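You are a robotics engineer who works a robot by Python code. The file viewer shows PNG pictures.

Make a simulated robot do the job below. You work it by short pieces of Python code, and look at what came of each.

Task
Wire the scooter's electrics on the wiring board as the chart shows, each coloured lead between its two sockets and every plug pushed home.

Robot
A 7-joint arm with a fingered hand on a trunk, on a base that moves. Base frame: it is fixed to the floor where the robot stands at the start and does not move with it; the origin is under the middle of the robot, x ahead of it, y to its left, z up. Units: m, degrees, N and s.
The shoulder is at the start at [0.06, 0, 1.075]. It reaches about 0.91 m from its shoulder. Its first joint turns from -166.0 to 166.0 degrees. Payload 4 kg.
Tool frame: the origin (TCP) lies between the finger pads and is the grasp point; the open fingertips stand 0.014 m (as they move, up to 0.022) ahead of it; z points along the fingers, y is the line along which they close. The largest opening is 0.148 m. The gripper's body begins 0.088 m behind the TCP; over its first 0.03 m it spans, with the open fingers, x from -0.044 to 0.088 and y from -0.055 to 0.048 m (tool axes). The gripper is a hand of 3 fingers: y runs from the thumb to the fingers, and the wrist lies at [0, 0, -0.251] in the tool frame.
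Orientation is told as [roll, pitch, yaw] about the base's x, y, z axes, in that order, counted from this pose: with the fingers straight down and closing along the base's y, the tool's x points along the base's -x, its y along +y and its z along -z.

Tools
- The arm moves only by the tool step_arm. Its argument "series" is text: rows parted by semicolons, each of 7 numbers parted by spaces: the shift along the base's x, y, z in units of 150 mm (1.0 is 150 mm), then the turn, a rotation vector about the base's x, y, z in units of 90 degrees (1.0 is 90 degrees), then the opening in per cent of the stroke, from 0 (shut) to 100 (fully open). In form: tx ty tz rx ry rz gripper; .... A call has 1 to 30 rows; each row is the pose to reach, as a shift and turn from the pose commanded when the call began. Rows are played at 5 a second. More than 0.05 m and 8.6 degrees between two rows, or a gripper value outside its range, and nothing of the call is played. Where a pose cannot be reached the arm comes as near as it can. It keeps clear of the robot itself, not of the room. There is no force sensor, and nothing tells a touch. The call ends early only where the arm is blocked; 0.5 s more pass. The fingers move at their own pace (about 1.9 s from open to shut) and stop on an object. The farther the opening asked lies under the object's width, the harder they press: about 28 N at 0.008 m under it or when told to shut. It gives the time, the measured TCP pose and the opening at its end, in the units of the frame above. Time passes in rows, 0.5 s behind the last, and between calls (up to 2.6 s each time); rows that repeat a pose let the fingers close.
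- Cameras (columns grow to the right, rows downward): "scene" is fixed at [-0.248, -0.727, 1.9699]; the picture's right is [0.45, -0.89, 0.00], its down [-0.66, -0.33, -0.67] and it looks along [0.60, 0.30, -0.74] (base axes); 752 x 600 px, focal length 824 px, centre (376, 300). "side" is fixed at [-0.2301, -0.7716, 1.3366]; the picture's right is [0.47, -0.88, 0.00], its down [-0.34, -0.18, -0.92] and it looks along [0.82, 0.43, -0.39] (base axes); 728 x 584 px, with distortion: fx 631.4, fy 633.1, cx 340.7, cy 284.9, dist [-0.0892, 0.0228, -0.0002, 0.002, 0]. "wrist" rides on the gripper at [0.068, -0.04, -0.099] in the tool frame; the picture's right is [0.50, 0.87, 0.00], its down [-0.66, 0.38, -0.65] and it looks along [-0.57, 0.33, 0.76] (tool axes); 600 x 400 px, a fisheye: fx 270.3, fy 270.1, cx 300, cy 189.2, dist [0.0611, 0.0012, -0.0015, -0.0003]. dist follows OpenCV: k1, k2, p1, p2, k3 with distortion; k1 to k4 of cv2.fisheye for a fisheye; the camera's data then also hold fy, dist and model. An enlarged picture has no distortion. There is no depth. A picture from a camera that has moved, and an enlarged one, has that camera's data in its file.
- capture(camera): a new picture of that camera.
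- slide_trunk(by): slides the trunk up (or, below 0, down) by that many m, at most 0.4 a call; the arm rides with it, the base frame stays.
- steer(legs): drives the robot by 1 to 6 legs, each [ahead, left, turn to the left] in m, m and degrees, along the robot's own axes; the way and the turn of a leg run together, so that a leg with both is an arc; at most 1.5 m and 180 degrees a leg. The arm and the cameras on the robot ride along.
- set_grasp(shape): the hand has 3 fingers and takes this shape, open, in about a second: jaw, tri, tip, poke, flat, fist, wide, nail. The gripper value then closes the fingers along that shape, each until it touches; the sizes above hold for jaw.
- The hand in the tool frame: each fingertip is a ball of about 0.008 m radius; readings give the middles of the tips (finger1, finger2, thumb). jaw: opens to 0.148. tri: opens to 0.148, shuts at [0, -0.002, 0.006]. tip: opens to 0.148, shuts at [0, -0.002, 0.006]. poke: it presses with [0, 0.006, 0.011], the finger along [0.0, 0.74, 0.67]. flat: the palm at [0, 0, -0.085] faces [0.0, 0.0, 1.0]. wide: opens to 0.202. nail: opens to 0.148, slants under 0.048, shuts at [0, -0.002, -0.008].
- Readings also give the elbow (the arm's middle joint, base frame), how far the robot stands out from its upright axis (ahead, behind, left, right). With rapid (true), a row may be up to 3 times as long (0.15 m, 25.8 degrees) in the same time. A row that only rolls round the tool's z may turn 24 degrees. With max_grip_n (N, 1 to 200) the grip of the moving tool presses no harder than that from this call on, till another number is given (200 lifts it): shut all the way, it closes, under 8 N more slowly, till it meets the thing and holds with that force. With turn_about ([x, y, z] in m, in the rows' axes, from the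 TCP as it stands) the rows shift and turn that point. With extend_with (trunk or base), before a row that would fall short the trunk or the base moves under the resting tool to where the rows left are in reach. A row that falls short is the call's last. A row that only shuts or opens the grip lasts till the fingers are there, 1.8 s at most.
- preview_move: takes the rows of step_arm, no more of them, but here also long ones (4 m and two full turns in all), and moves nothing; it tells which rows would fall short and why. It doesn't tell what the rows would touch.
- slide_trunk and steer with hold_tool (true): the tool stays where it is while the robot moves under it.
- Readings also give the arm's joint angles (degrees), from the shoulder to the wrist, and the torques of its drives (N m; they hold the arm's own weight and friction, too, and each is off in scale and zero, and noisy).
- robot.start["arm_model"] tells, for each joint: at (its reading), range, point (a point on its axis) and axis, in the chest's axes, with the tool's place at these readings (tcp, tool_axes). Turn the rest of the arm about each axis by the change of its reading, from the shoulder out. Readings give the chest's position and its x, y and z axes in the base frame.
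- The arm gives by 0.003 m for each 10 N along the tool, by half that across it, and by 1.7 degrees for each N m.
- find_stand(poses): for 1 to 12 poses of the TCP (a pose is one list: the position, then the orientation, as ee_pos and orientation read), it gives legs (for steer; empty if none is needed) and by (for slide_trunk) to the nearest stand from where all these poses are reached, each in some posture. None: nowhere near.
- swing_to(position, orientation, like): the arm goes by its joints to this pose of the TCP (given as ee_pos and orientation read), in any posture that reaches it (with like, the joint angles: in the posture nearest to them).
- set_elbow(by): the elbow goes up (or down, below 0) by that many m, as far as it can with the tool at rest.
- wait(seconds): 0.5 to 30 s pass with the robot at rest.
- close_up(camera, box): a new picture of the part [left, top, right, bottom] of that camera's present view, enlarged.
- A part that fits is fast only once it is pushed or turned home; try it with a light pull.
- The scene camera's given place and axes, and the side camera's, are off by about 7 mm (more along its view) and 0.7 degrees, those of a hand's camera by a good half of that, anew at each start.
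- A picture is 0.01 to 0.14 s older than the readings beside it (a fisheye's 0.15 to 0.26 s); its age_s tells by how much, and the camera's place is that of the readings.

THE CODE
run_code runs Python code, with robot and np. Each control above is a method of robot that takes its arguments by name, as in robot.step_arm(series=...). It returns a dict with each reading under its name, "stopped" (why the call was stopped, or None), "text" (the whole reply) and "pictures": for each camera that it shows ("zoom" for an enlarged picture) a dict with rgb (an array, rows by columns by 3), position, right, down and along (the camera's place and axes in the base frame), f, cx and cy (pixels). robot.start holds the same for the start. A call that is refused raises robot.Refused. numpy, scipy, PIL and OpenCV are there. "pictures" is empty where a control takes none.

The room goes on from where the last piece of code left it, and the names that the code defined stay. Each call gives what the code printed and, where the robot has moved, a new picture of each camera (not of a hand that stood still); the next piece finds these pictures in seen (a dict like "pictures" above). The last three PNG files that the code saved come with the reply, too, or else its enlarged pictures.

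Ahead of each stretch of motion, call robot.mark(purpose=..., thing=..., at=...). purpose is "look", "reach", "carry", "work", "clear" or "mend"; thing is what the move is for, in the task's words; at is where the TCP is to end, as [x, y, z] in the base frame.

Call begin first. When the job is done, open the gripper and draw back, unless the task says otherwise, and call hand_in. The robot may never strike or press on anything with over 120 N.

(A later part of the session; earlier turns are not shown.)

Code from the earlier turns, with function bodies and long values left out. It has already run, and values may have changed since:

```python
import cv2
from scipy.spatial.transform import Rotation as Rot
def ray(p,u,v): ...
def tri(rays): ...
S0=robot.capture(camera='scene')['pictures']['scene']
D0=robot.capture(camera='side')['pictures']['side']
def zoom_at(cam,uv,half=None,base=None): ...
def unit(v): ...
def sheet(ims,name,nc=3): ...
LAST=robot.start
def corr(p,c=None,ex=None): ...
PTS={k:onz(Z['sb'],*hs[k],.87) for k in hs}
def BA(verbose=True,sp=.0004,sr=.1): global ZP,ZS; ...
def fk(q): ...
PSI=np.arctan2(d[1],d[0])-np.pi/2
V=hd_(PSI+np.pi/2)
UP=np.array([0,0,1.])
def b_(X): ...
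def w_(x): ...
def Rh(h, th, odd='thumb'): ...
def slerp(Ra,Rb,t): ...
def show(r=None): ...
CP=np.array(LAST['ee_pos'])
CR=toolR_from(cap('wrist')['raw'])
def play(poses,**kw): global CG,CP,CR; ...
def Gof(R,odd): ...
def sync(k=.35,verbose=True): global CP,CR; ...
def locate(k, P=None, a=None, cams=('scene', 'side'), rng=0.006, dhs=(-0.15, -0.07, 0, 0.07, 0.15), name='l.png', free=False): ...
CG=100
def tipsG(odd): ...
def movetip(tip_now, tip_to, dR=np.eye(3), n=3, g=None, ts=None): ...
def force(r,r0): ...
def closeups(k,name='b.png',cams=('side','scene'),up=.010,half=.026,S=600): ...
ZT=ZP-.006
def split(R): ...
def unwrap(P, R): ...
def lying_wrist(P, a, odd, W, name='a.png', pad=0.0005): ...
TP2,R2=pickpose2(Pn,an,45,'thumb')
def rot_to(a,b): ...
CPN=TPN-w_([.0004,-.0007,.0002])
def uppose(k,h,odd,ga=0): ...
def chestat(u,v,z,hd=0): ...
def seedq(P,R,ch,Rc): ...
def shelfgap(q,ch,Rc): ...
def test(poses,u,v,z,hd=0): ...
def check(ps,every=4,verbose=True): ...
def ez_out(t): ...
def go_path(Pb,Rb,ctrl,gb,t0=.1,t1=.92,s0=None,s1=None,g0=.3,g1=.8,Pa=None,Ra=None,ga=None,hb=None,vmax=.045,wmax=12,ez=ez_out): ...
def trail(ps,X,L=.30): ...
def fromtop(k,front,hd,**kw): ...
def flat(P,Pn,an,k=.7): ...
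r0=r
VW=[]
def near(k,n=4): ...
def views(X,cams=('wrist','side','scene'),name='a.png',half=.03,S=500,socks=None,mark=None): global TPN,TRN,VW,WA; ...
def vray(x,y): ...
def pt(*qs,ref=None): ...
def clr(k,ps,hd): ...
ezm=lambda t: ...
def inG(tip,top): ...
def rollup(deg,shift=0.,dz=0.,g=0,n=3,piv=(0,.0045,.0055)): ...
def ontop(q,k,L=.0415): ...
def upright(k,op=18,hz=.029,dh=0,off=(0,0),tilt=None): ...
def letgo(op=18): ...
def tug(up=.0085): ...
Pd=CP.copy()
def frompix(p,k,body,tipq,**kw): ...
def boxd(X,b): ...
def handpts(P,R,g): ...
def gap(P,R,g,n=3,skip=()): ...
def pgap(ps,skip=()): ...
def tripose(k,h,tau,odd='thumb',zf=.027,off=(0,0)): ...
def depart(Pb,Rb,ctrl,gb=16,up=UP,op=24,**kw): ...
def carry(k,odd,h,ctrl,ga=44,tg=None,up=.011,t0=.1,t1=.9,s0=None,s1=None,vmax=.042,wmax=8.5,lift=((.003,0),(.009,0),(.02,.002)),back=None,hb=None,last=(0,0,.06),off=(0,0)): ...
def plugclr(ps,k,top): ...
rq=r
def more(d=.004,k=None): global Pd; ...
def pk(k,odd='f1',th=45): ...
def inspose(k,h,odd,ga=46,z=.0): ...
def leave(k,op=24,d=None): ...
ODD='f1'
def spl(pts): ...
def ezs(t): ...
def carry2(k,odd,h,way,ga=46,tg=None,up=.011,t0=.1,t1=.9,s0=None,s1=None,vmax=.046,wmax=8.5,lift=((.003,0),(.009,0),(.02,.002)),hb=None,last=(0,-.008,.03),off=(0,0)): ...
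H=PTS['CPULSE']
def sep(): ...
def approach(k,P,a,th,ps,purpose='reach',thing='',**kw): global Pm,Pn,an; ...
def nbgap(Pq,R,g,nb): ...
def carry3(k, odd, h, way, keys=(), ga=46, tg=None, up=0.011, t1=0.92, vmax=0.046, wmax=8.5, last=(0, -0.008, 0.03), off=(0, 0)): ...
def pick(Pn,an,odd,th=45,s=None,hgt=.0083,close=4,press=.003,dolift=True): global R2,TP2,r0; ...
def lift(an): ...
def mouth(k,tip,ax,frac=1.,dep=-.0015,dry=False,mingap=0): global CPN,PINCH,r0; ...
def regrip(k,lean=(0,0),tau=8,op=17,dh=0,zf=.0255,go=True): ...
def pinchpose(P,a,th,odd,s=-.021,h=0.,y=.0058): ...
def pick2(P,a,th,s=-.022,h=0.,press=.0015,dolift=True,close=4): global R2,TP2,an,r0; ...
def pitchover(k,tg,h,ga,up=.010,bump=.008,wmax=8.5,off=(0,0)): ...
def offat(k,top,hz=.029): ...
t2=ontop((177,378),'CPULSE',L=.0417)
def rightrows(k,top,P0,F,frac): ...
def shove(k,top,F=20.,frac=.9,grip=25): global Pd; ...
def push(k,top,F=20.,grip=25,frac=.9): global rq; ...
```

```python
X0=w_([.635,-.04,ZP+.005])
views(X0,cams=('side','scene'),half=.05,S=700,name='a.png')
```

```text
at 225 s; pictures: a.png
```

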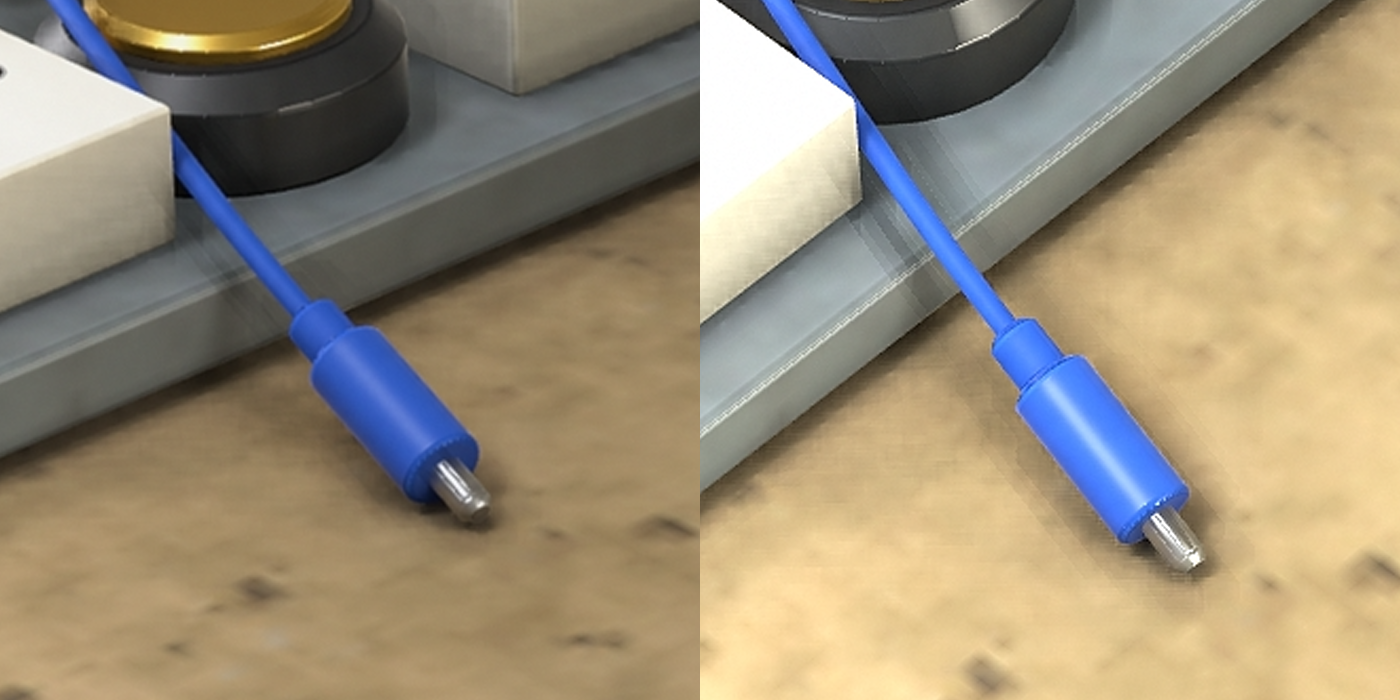

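```python
tip=pt((481,513),(1194,563)); top=pt((313,322),(1012,340)); a=unit(tip-top)
P,a=locate('blue2',tip-a*.009,a,free=True,dhs=(0,),rng=.002)
print(b_(P),b_(P-a*.021),'h of pinch over table',(P-a*.021)[2]-ZT)
```

```text
point [626.3 -77.  821. ] miss [0.1 0.1]
point [629.5 -38.4 836. ] miss [0.2 0.2]
blue2 front(b) [ 0.6262 -0.07    0.8247] hd -96.1 pitch -20.2 0.01 230
[ 0.6262 -0.07    0.8247] [ 0.6283 -0.0504  0.8319] h of pinch over table 0.012701006351665267
at 225 s; pictures: l.png
```

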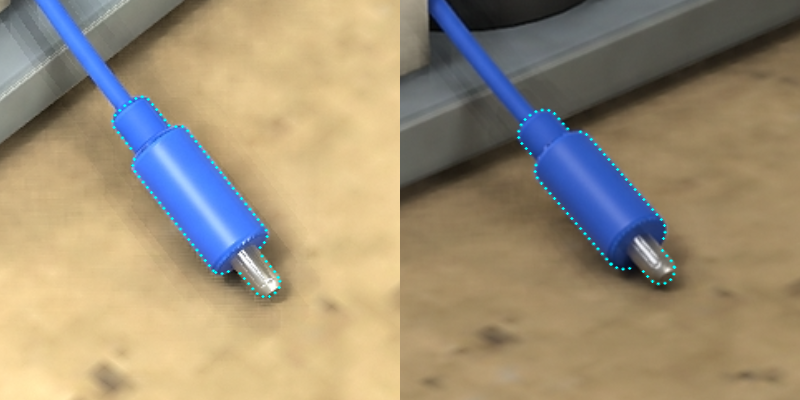

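```python
Pb2,ab2=P.copy(),a.copy()
def cagepose(P,a,th,odd,s=-.021,back=None):
    hd=np.degrees(np.arctan2(a[1],a[0])-PSI); R=Rh(hd,th,odd); al=np.arccos(R[:,2]@a)
    back=.0178*np.cos(al)-.011 if back is None else back
    n=unit(-UP+a*a[2]); M=P+a*s+n*back
    return M-Gof(R,odd)@np.array([0,.006,.0055]),R,np.degrees(al)
for th in (25,30,33,36,40,45):
    for s in (-.019,-.022):
        T,R,al=cagepose(Pb2,ab2,th,'thumb',s)
        X,r=handpts(T,R,4); X2,r2=handpts(T,R,14)
        print(th,s,round(al),gap(T,R,14),gap(T,R,4,n=1),'table',round(((X[:,2]-r).min()-ZT)*1000,1),round(((X2[:,2]-r2).min()-ZT)*1000,1))
```

```text
25 -0.019 45 [('bHORN', -4), ('board', -2), ('horn', 7)] [('bHORN', -1)] table 2.1 0.7
25 -0.022 45 [('bHORN', -5), ('board', -3), ('horn', 5)] [('bHORN', -2)] table 3.2 1.7
30 -0.019 40 [('bHORN', -9), ('board', -4), ('horn', 2)] [('bHORN', -6)] table 1.2 -0.5
30 -0.022 40 [('bHORN', -9), ('board', -6), ('horn', 0)] [('bHORN', -7)] table 2.2 0.5
33 -0.019 37 [('bHORN', -11), ('board', -6), ('horn', -1)] [('bHORN', -9)] table 0.7 -1.2
33 -0.022 37 [('bHORN', -12), ('board', -7), ('horn', -2)] [('bHORN', -11)] table 1.7 -0.2
36 -0.019 34 [('bHORN', -12), ('board', -8), ('horn', -4)] [('bHORN', -10)] table 0.2 -1.8
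36 -0.022 34 [('bHORN', -12), ('board', -9), ('horn', -6)] [('bHORN', -12)] table 1.2 -0.8
40 -0.019 30 [('bHORN', -12), ('board', -10), ('horn', -7)] [('bHORN', -12)] table -0.4 -2.6
40 -0.022 30 [('bHORN', -12), ('board', -10), ('horn', -9)] [('bHORN', -12)] table 0.6 -1.6
45 -0.019 25 [('bHORN', -12), ('horn', -12), ('board', -11)] [('bHORN', -12)] table -1.0 -3.4
45 -0.022 25 [('bHORN', -12), ('horn', -12), ('board', -11)] [('bHORN', -12)] table 0.0 -2.4
at 225 s; pictures: none, as the robot has not moved
```

```python
for th in (10,14,17,20,22):
    for s in (-.018,-.021):
        T,R,al=cagepose(Pb2,ab2,th,'thumb',s,back=.001)
        X,r=handpts(T,R,4); X2,r2=handpts(T,R,12)
        print(th,s,round(al),gap(T,R,12),gap(T,R,4,n=2),'table',round(((X[:,2]-r).min()-ZT)*1000,1),round(((X2[:,2]-r2).min()-ZT)*1000,1))
show(); print(unwrap(CP,CR))
print(PTS['SPULSE'],b_(PTS['SPULSE']))
```

```text
10 -0.018 60 [('board', 6), ('bHORN', 10), ('horn', 20)] [('board', 8), ('bHORN', 13)] table 2.3 1.8
10 -0.021 60 [('board', 4), ('bHORN', 8), ('horn', 18)] [('board', 6), ('bHORN', 11)] table 3.3 2.8
14 -0.018 56 [('board', 4), ('bHORN', 7), ('horn', 17)] [('board', 7), ('bHORN', 10)] table 2.3 1.6
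14 -0.021 56 [('board', 2), ('bHORN', 5), ('horn', 15)] [('board', 5), ('bHORN', 8)] table 3.3 2.7
17 -0.018 53 [('board', 3), ('bHORN', 5), ('horn', 15)] [('board', 6), ('bHORN', 7)] table 2.3 1.5
17 -0.021 53 [('board', 2), ('bHORN', 3), ('horn', 13)] [('board', 4), ('bHORN', 5)] table 3.4 2.6
20 -0.018 50 [('bHORN', 2), ('board', 2), ('horn', 12)] [('bHORN', 4), ('board', 5)] table 2.3 1.4
20 -0.021 50 [('bHORN', 0), ('board', 1), ('horn', 10)] [('bHORN', 3), ('board', 3)] table 3.4 2.5
22 -0.018 48 [('bHORN', 0), ('board', 1), ('horn', 11)] [('bHORN', 3), ('board', 4)] table 2.4 1.3
22 -0.021 48 [('bHORN', -1), ('board', 0), ('horn', 9)] [('bHORN', 1), ('board', 2)] table 3.4 2.4
t 224.7 tcp(b) [0.6199 0.2665 0.879 ] ori [-5.9, -13.3, -48.3] open 0.008 q [-13.9, 34.3, 34.3, 77.0, -33.6, 78.5, -5.1] elbow [0.3638 0.0858 1.1757] chest [0.1008 0.0134 0.9133]
tips [ 9.7  6.4  4.8 -9.7  5.8  5.   0.5 -9.8  4.6] tau [0.85, -22.82, 1.0, -5.5, -0.94, 0.33, -0.1]
(array([-0.2447, -0.0785,  0.    ]), np.float64(-122.96960303199853))
[0.5654 0.1476 0.8575] [0.5031 0.2973 0.8575]
at 225 s; pictures: none, as the robot has not moved
```

```python
ODD='thumb'
T,R,al=cagepose(Pb2,ab2,19,'thumb',-.0195,back=.001); Pb=T+UP*.032-V*.004
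CP0=CP.copy()
ps=depart(Pb,R,[(.628,-.058,.99)],gb=14,up=-CR[:,2]*.5+UP*.5,op=22,wmax=8.5,ez=ezm); check(ps); pgap(ps,skip=('plugCPULSE',))
```

```text
3 [-15  32  35  69 -32  88  -9] [0.616 0.268 0.94 ] 0.363
   7 [ -2  26  37  74 -30  90 -29] [0.62  0.167 0.968] 0.275
   11 [ 17  22  34  84 -29  84 -57] [0.626 0.006 0.944] 0.147
   15 [ 23  26  32  90 -33  75 -66] [ 0.628 -0.058  0.88 ] 0.113
   16 [ 23  26  32  91 -33  74 -65] [ 0.628 -0.059  0.87 ] 0.115
rows 17 ik err 0.0002 shelf gap 0.113 joint margin 24 lowest [47, 64, 88, 99, 109, 118, 124, 128, 128, 124, 117, 105, 91, 74, 57, 42, 32]
least gap ('bCDI', 10) at row 0 of 17 [10, 28, 52, 63, 73, 81, 88, 91, 92, 88, 77, 69, 55, 46, 37, 29, 24]
at 225 s; pictures: none, as the robot has not moved
```

```python
leave('CPULSE',op=22,d=-UP*.001)
ps=depart(Pb,R,[(.628,-.058,.99)],gb=14,up=-CR[:,2]*.5+UP*.5,op=22,wmax=8.5,ez=ezm)
robot.mark(purpose='reach',thing='second blue plug',at=T.tolist())
r=play(ps); W=sync(); Pn,an=lying_wrist(Pb2,ab2,ODD,W,name='c.png')
closeups('CPULSE',S=400)
```

```text
open 0.0337
err mm [-0.6  0.2 -0.6] deg [0.   0.02 0.13]
wrist sees it off by [-0.1 -0.2  0. ] turn -2.5 0.1 45
at 230 s; pictures: scene, wrist, side, c.png, b.png
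```

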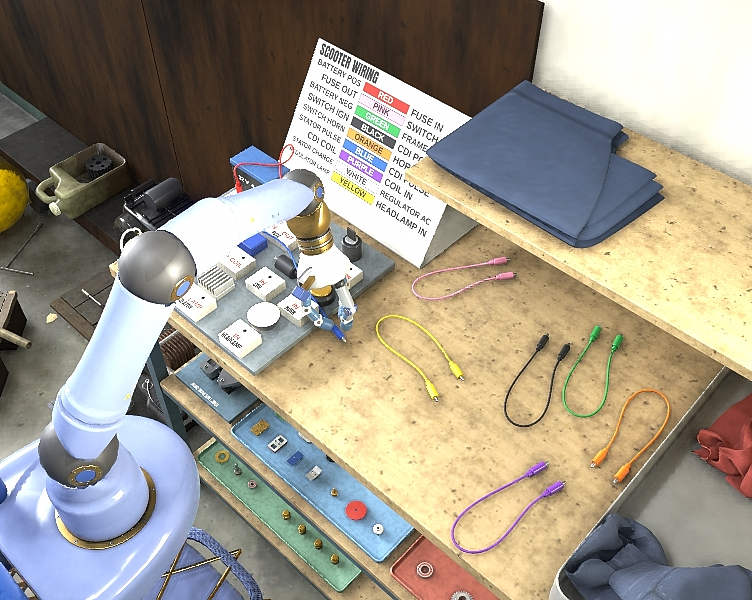

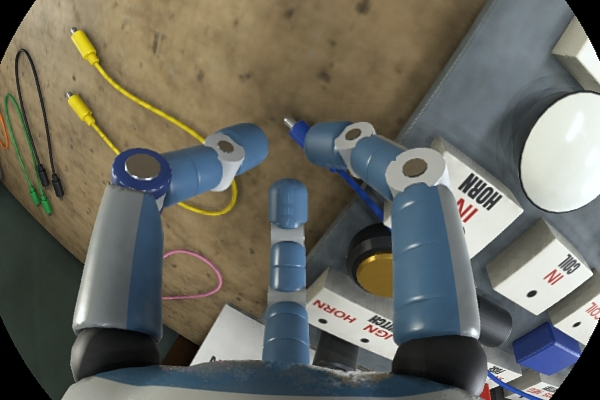

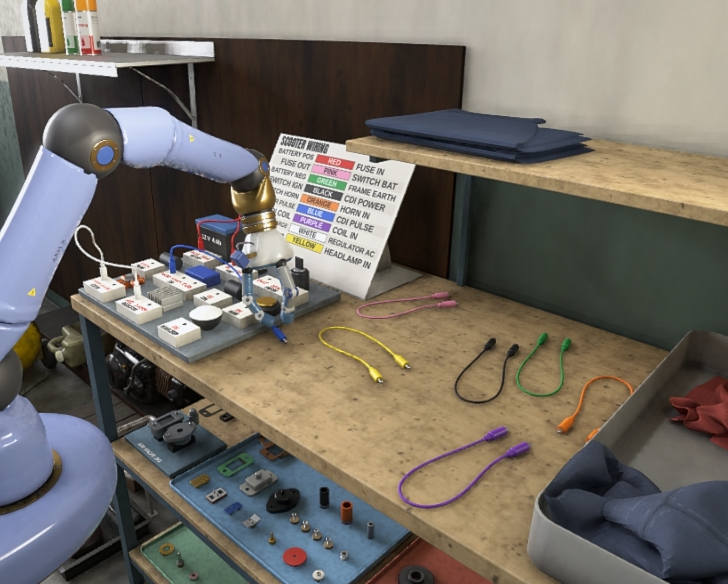

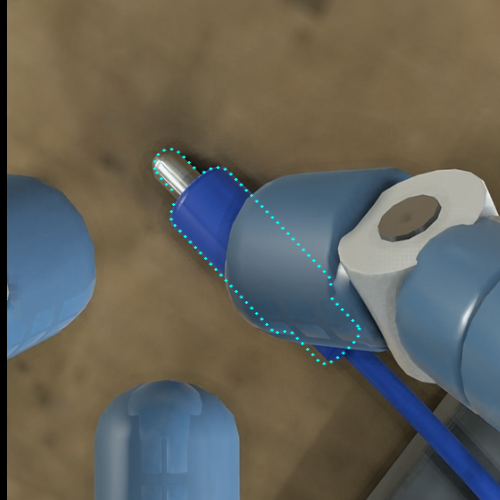

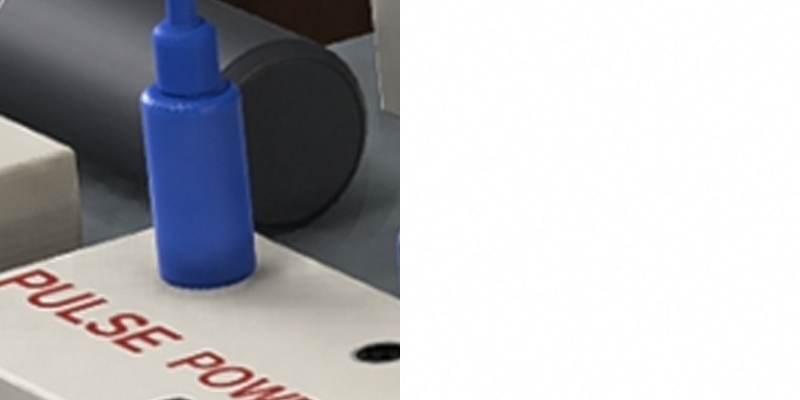

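```python
def pick3(P,a,th,s=-.02,back=.001,close=4,grip=5,press=0.):
    global TP2,R2,r0,an
    TP2,R2,al=cagepose(P,a,th,ODD,s,back); P0=CP.copy(); r0=LAST; an=unit(a*[1,1,0]); print('alpha',round(al),gap(TP2,R2,CG))
    ps=[(TP2+UP*.013+(P0-TP2)*[.3,.3,0],slerp(CR,R2,.8),CG),(TP2+UP*.004,R2,CG),(TP2+UP*.0005,R2,CG),(TP2,R2,close),(TP2,R2,close)]+([(TP2-UP*press,R2,close)] if press else [])
    r=play(ps,max_grip_n=grip); print('tcp-cmd',np.round(b_(np.array(r['ee_pos'])-CP)*1000,1),'F',force(r,r0),'tips',tipsG(ODD),'open',r['opening'],'sep',round(sep(),1))
    views(P-a*.018,name='b.png')
pick3((Pn+Pb2)/2,unit(ab2+an),19,s=-.0195,back=.001)
```

```text
alpha 51 [('board', 1), ('bHORN', 1), ('horn', 13)]
tcp-cmd [ 1.  -0.6  0.1] F [ 0.2 -0.4  0.1] tips [[12.4, 6.1, 4.8], [-11.9, 5.6, 4.6], [-0.2, -13.1, 5.3]] open 0.0152 sep 24.3
at 232 s; pictures: scene, wrist, side, b.png
```

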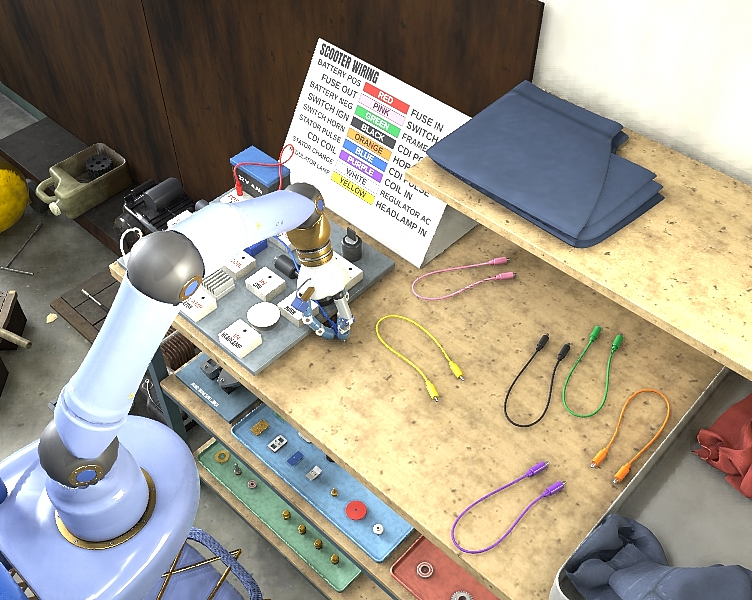

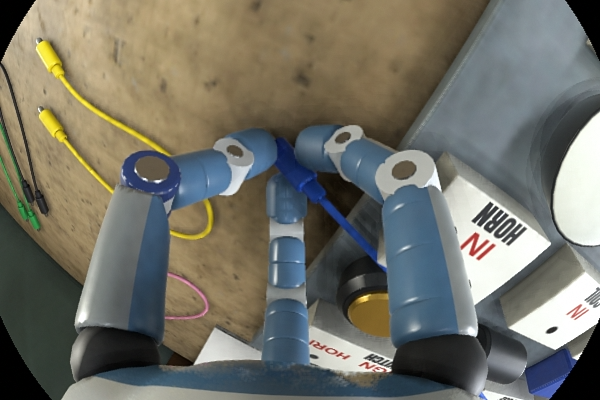

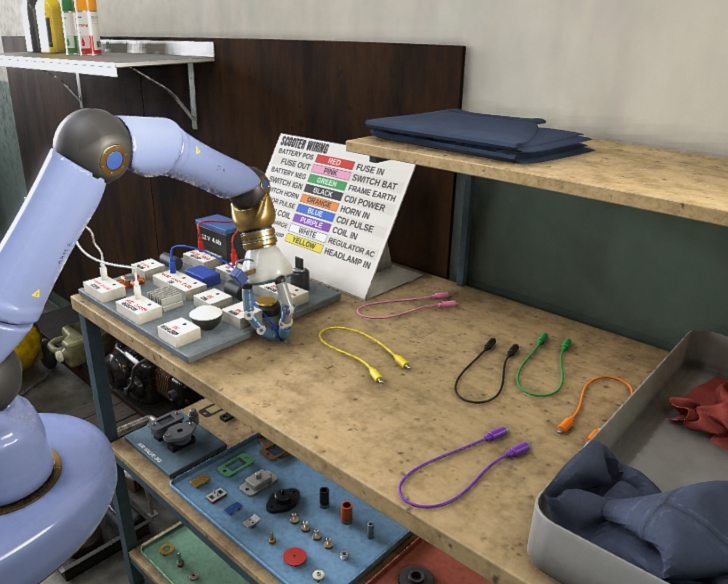

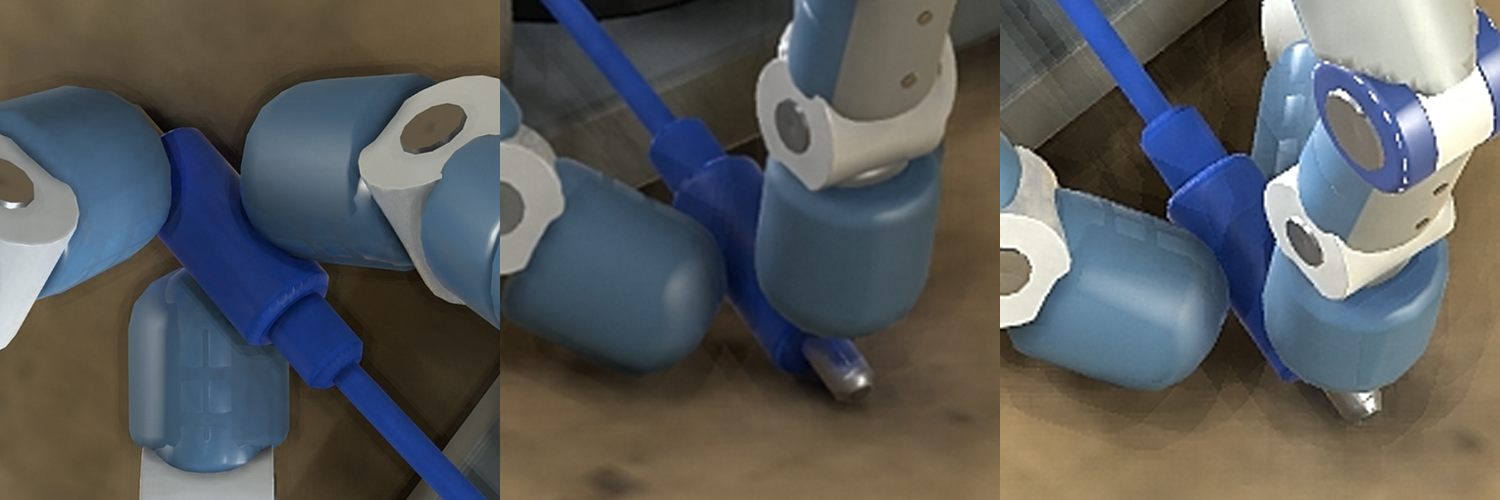

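```python
ims=[]
for c,uv in (('side',(105,262)),('scene',(150,262))):
    p=corr(zoom_at(c,uv,60)); ims.append(cv2.resize(p['rgb'],(700,560)))
sheet(ims,'a.png',2)
pS,pD=corr(S0),corr(D0)
for qs,qd in (((128,229),(78,229)),((122,240),(75,238)),((139,236),(92,237)),((178,268),(128,267)),((165,270),(112,266))):
    X,e=tri([ray(pS,*qs),ray(pD,*qd)]); print(np.round(b_(X)-[0,0,ZS],3),np.round(np.array(e)*1000,1))
```

```text
[0.446 0.273 0.135] [7.4 7.4]
[0.433 0.272 0.121] [3.5 3.5]
[0.46  0.261 0.118] [3.4 3.4]
[0.485 0.191 0.071] [0.2 0.2]
[0.46  0.198 0.078] [2.2 2.2]
at 232 s; pictures: a.png
```

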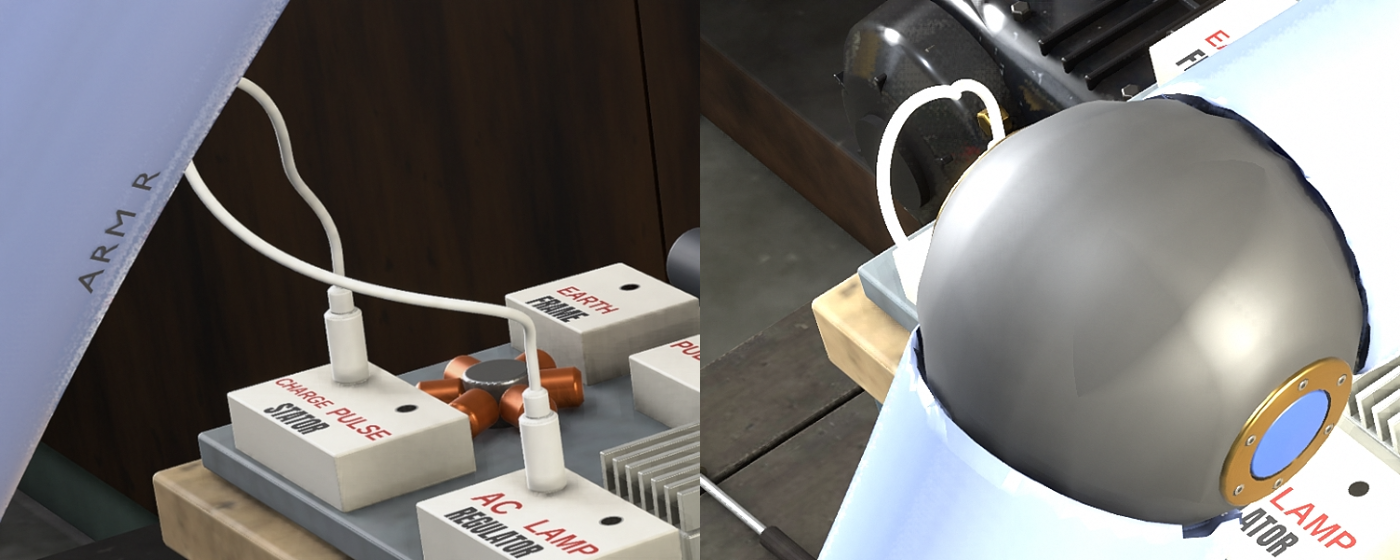

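```python
for h in (-45,-55,-65,-75):
    R=Rh(h,-47,'thumb'); T=PTS['SPULSE']-UP*.003-Gof(R,'thumb')@np.array([0,-.016,.028]); print(h,gap(T,R,4,n=4),gap(T,R,16,n=3))
CPs,CRs=CP.copy(),CR.copy(); CP=CP+UP*.024
ps=carry3('SPULSE','thumb',-58,[(.612,-.025,.93),(.58,.09,.972),(.552,.215,.962)],keys=[(.45,-85,-30)],ga=46,tg=np.array([0,-.016,.028]),last=(.010,-.014,.03)); CP=CPs
check(ps); pgap(ps)
```

```text
-45 [('bSTAT', 7), ('plugCHARGE', 18), ('bCDI', 26), ('fins', 29)] [('bSTAT', 1), ('plugCHARGE', 14), ('bCDI', 21)]
-55 [('bSTAT', 7), ('plugCHARGE', 21), ('fins', 23), ('bREG', 28)] [('bSTAT', 1), ('fins', 17), ('plugCHARGE', 18)]
-65 [('bSTAT', 7), ('fins', 18), ('bREG', 18), ('plugAC', 22)] [('bSTAT', 1), ('fins', 12), ('bREG', 15)]
-75 [('bSTAT', 7), ('plugAC', 8), ('bREG', 12), ('fins', 16)] [('bSTAT', 1), ('bREG', 7), ('plugAC', 7)]
   3 [ 41  21  42  87  -5  78 -86] [ 0.608 -0.015  0.939] 0.096
   7 [ 47  19  51  91  16  79 -96] [0.581 0.083 0.971] 0.118
   11 [ 37  27  56  89  18  79 -99] [0.56  0.19  0.968] 0.14
   15 [  28   33   59   94   18   73 -101] [0.519 0.274 0.932] 0.207
   18 [  27   35   59   98   18   67 -102] [0.508 0.29  0.899] 0.228
rows 19 ik err 0.0001 shelf gap 0.094 joint margin 35 lowest [39, 60, 84, 102, 114, 123, 128, 131, 133, 133, 131, 127, 121, 113, 103, 90, 77, 66, 58]
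least gap ('bSTAT', 22) at row 18 of 19 [25, 39, 53, 68, 76, 79, 83, 87, 93, 97, 88, 76, 65, 59, 52, 45, 38, 28, 22]
at 232 s; pictures: none, as the robot has not moved
```

```python
H=PTS['SPULSE']; robot.mark(purpose='carry',thing='second blue plug to STATOR PULSE',at=ps[-1][0].tolist())
if lift(an):
    ps=carry3('SPULSE','thumb',-58,[(.612,-.025,.93),(.58,.09,.972),(.552,.215,.962)],keys=[(.45,-85,-30)],ga=46,tg=np.array([0,-.016,.028]),last=(.010,-.014,.03))
    r=play(ps); print(sep(),tipsG(ODD)); show()
    views(H+UP*.022,half=.034,socks=near('SPULSE'),mark=H)
```

```text
lifted: tips [[12.7, 6.3, 5.7], [-12.9, 5.5, 5.8], [-0.2, -11.7, 4.8]] open 0.0123 sep 25.6
25.03397691138985 [[12.7, 6.3, 5.7], [-12.3, 5.0, 5.6], [0.6, -11.6, 4.9]]
t 237.5 tcp(b) [0.5093 0.2886 0.8996] ori [46.0, 0.3, 15.9] open 0.011 q [26.9, 35.1, 58.7, 98.3, 18.0, 66.8, -102.1] elbow [ 0.363  -0.0562  1.1775] chest [0.1    0.0147 0.9143]
tips [ 12.7   6.3   5.7 -12.3   5.    5.6   0.6 -11.6   4.9] tau [0.17, -17.01, 4.45, -4.24, 0.64, 0.15, -0.08]
SPULSE 1.7 ok; EARTH 5.0 NO;
at 238 s; pictures: scene, wrist, side, a.png
```

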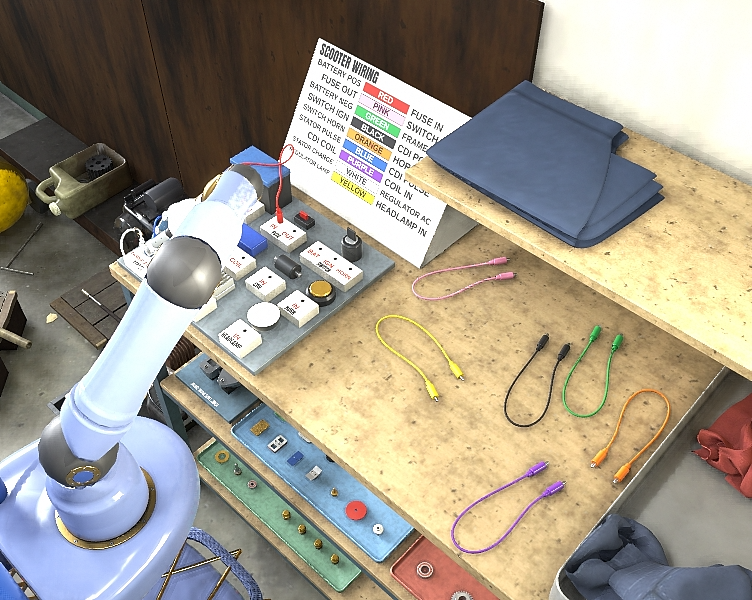

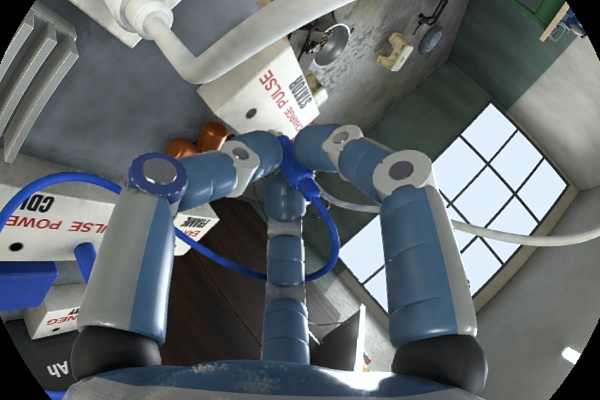

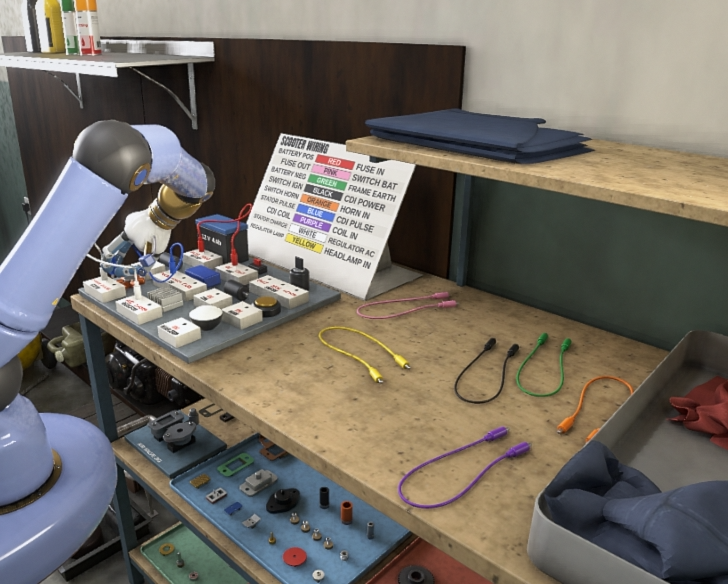

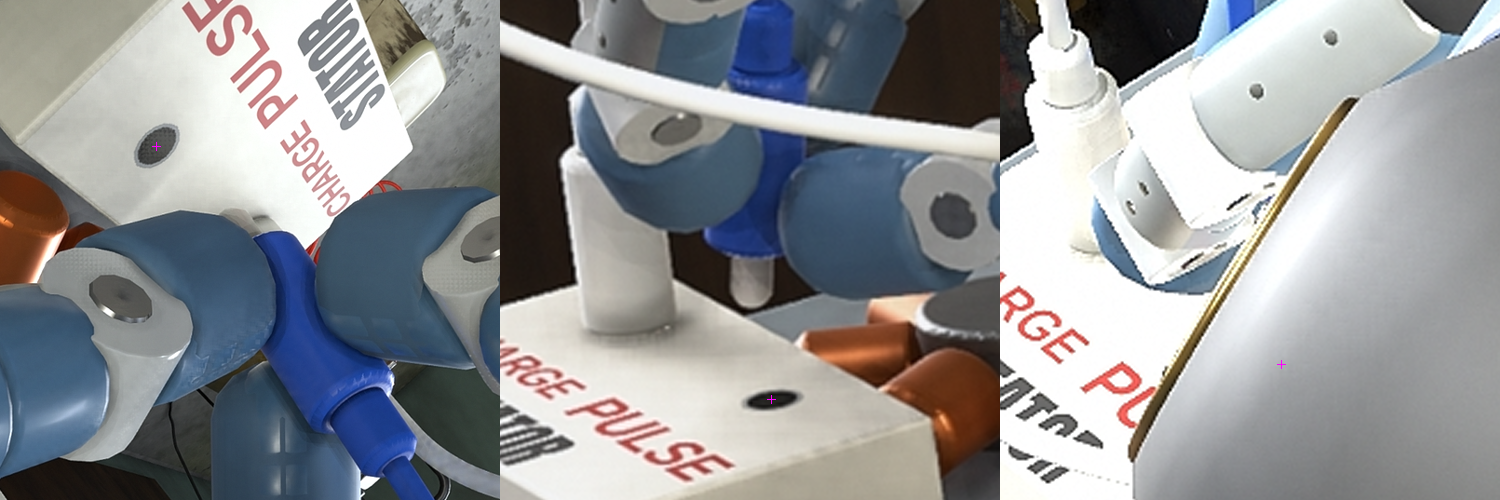

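```python
tip=pt((225,212),(751,308),ref=H); top=pt((392,462),(769,6),ref=H); inG(tip,top)
ax=unit(tip-top); print(np.degrees(np.arctan(b_(-ax)[:2]/-ax[2]))); mouth('SPULSE',tip,ax,1.,dry=True)
```

```text
point [-0.7  1.3 13.8] miss [0.6 0.6]
point [ 4.  -7.9 58.7] miss [0.4 0.4]
tip in hand [  0.5 -12.5  27.4] alpha 33.3 beta -1.1 len 46.1
[  6.0014 -11.4966]
[('bSTAT', 11), ('plugCHARGE', 15), ('board', 33)] tilt 33
not moved
at 238 s; pictures: none, as the robot has not moved
```

```python
def mouth(k,tip,ax,frac=1.,dep=-.002,dry=False,mingap=0):
    global r0,CPN
    H=PTS[k]; dR=slerp(np.eye(3),rot_to(ax,-UP),frac); CPN=CP.copy(); r0=LAST
    ang=np.degrees(Rot.from_matrix(dR).magnitude()); n=max(2,int(np.ceil(ang/7)))
    ps=movetip(tip,H+UP*.0045,dR,ts=[(i/n)**.85 for i in range(1,n+1)]); Pe,Re,g=ps[-1]
    ps+=[(Pe-UP*.002,Re,g),(Pe+UP*(dep-.0045),Re,g)]
    gp=gap(ps[-1][0]+UP*.0014,Re,g); print(gp,'tilt',round(np.degrees(np.linalg.norm(split(Re)[0]))))
    if dry or gp[0][1]<mingap: print('not moved'); return
    r=play(ps); f=force(r,r0); print('F',f,'tips',tipsG(ODD),'lag',np.round(b_(np.array(r['ee_pos'])-CP)*1000,1)); return f
f=mouth('SPULSE',tip,ax,.95,dep=-.0025)
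views(H+UP*.022,half=.034,mark=H)
```

```text
[('bSTAT', 9), ('plugCHARGE', 15), ('board', 31)] tilt 34
F [-0.5  0.   1.8] tips [[12.7, 6.3, 5.7], [-12.3, 5.0, 5.6], [0.6, -11.6, 4.9]] lag [1.4 0.4 1.2]
at 239 s; pictures: scene, wrist, side, a.png
```

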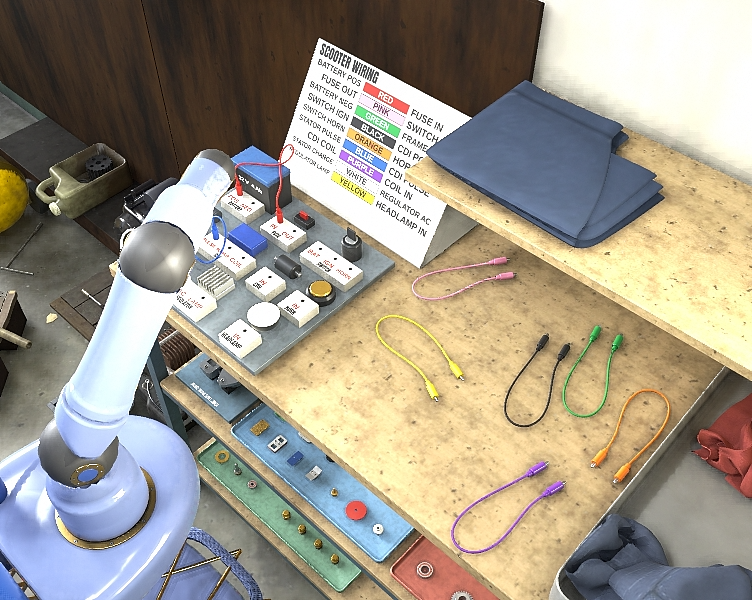

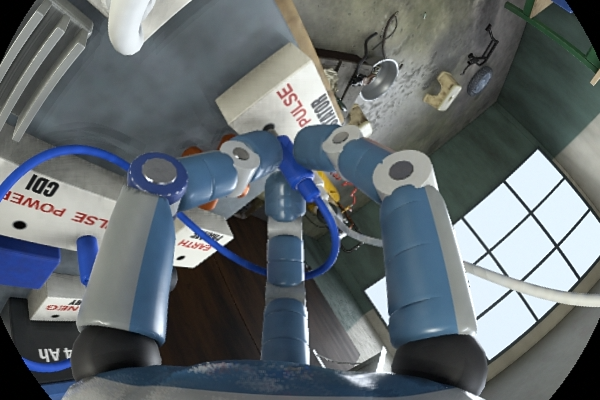

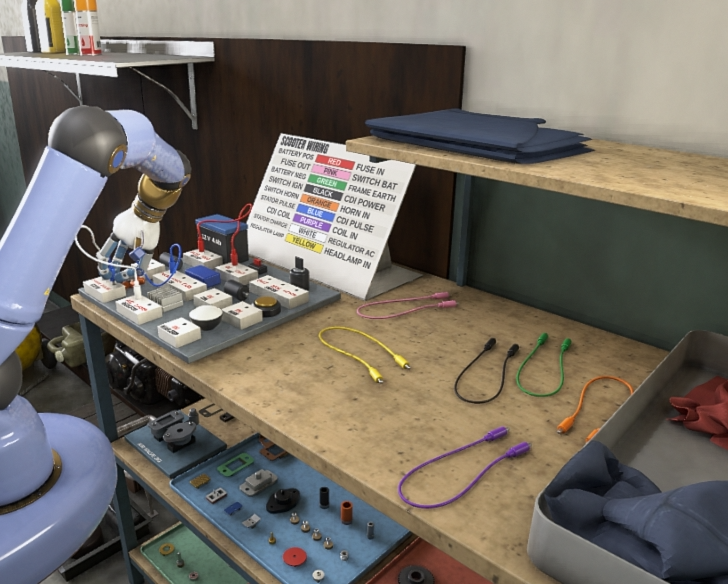

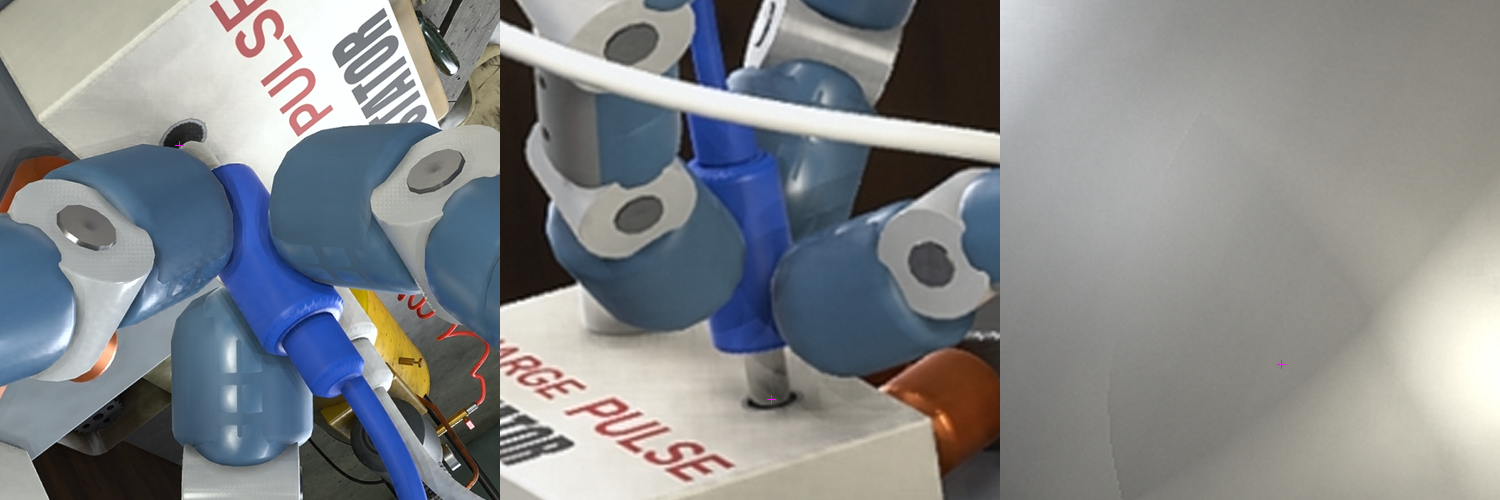

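```python
views(H+UP*.004,cams=('wrist','side'),half=.011,S=700,mark=H,socks=['SPULSE'])
```

```text
SPULSE 1.6 ok;
at 239 s; pictures: a.png
```

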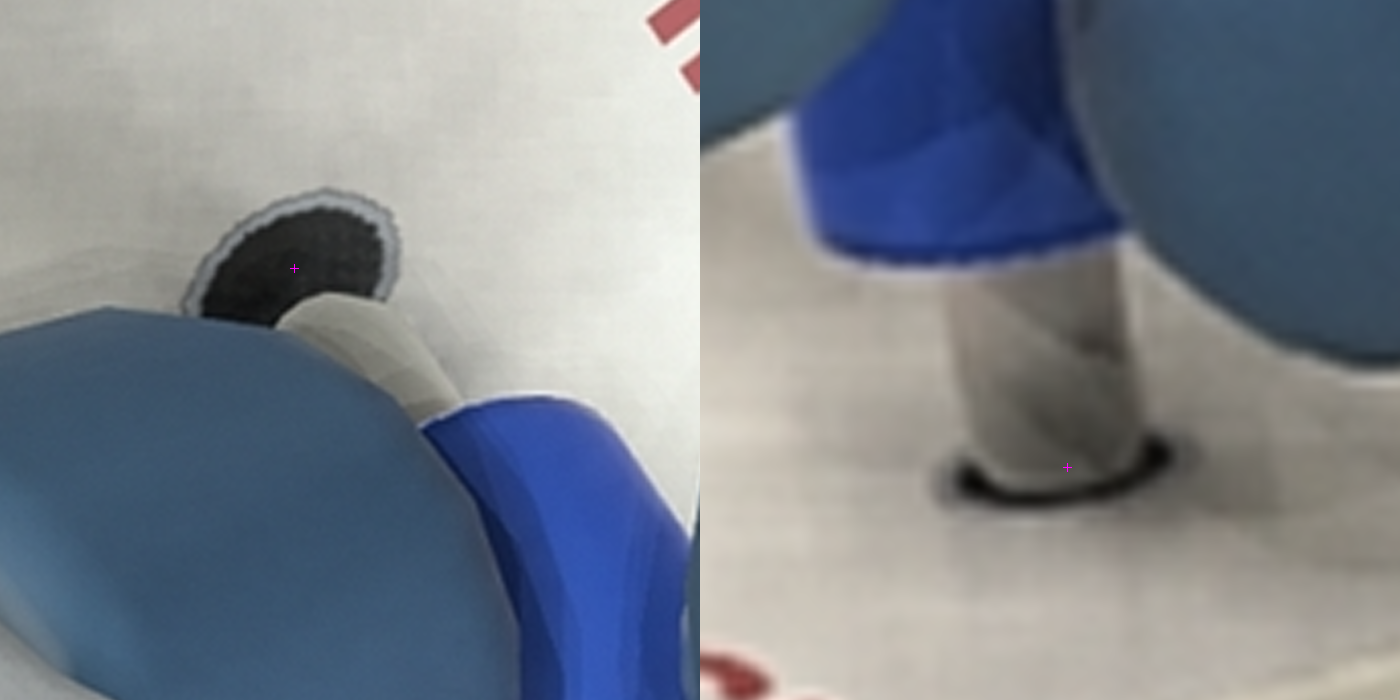

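```python
tp=pt((328,322),(1053,472),ref=H)
print(b_(VW[0][0]['position']-H),b_(VW[1][0]['position']-H))
```

```text
point [ 0.8  3.8 -1.3] miss [0.6 0.6]
[-0.009  -0.1055  0.0926] [-0.5184 -1.1083  0.483 ]
at 239 s; pictures: none, as the robot has not moved
```

```python
P1=CP+w_([-.0004,-.0024,.0008])
r=play([(P1,CR,CG),(P1-UP*.001,CR,CG),(P1-UP*.0025,CR,CG)]); print(force(r,r0),tipsG(ODD),np.round(b_(np.array(r['ee_pos'])-CP)*1000,1))
views(H+UP*.012,cams=('wrist','side'),half=.024,S=600,mark=H)
```

```text
[-0.   1.1  2.7] [[12.7, 6.3, 5.7], [-11.7, 6.6, 6.0], [0.6, -11.6, 4.9]] [0.3 1.  1.9]
at 240 s; pictures: scene, wrist, side, a.png
```

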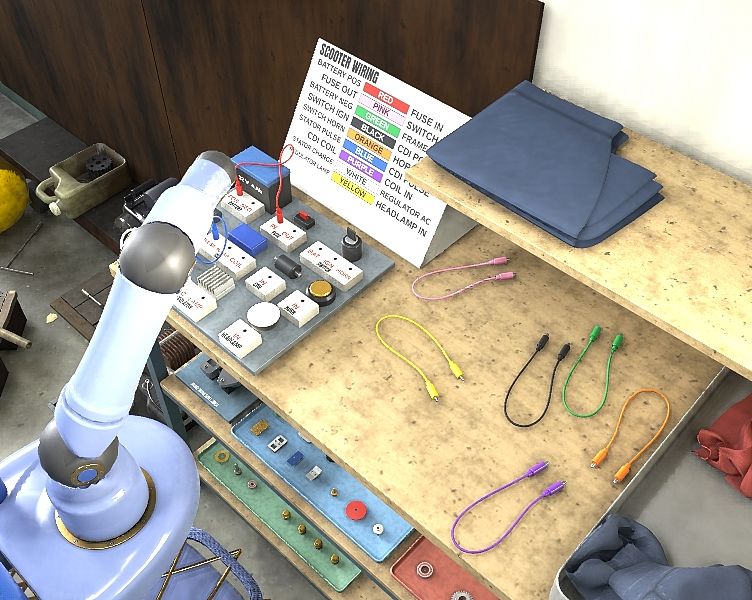

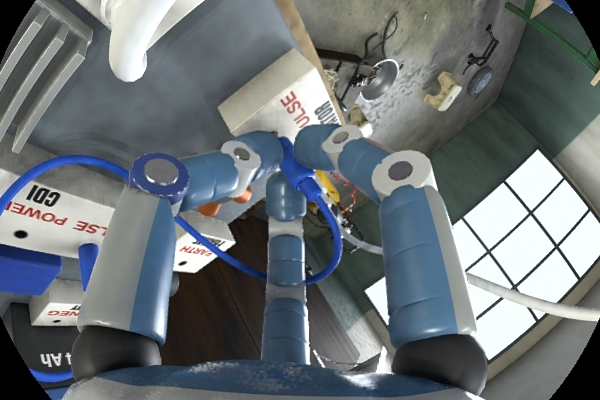

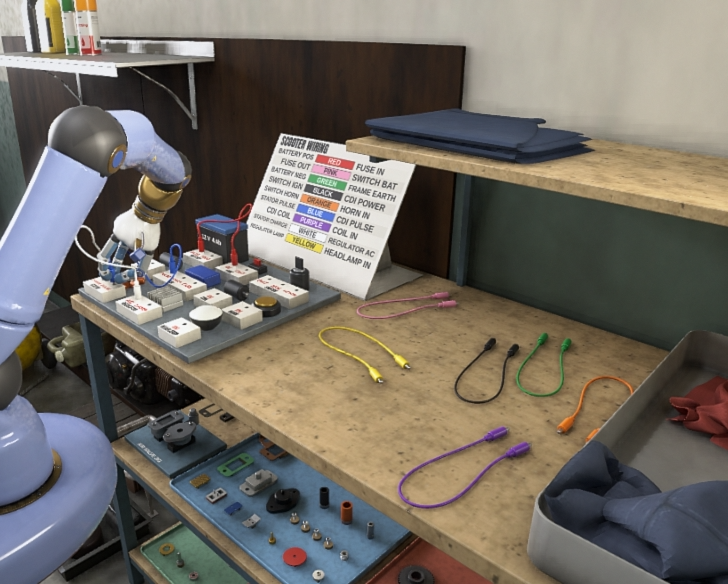

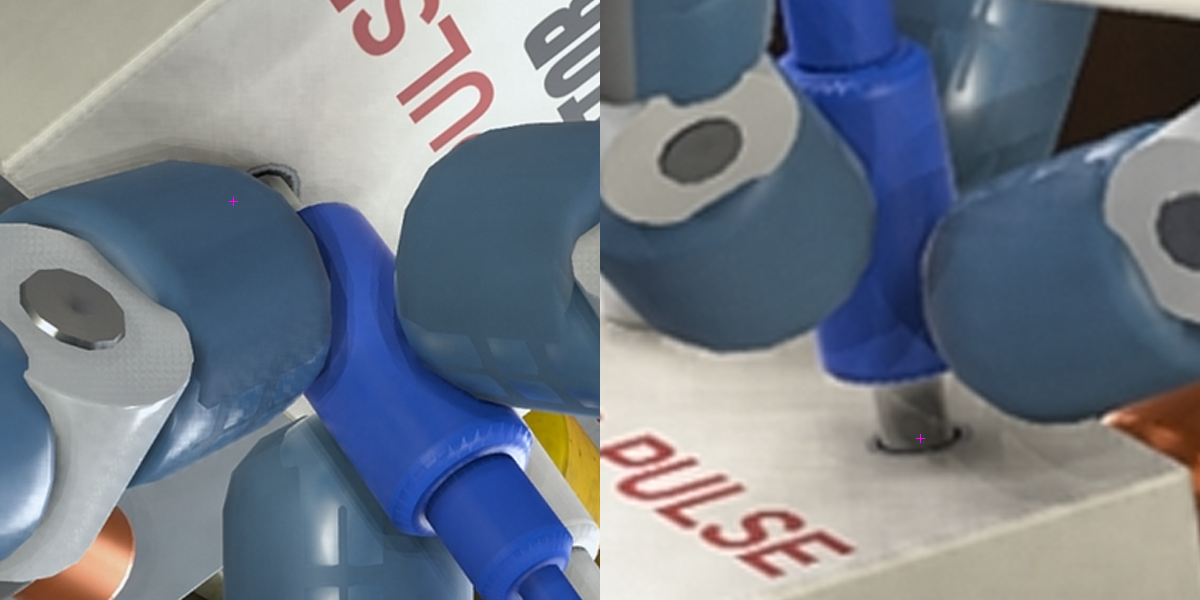

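```python
robot.mark(purpose='work',thing='push blue plug home in STATOR PULSE',at=(CP-UP*.007).tolist())
rq=r0
r=play([(CP.copy(),CR,0)],max_grip_n=25); print(force(r,rq),tipsG(ODD))
views(H+UP*.022,cams=('wrist','side'),half=.034,S=600,mark=H)
```

```text
[0.3 0.7 0.8] [[11.0, 3.0, 4.8], [-10.5, 4.8, 5.3], [-0.1, -8.2, 3.1]]
at 240 s; pictures: scene, wrist, side, a.png
```

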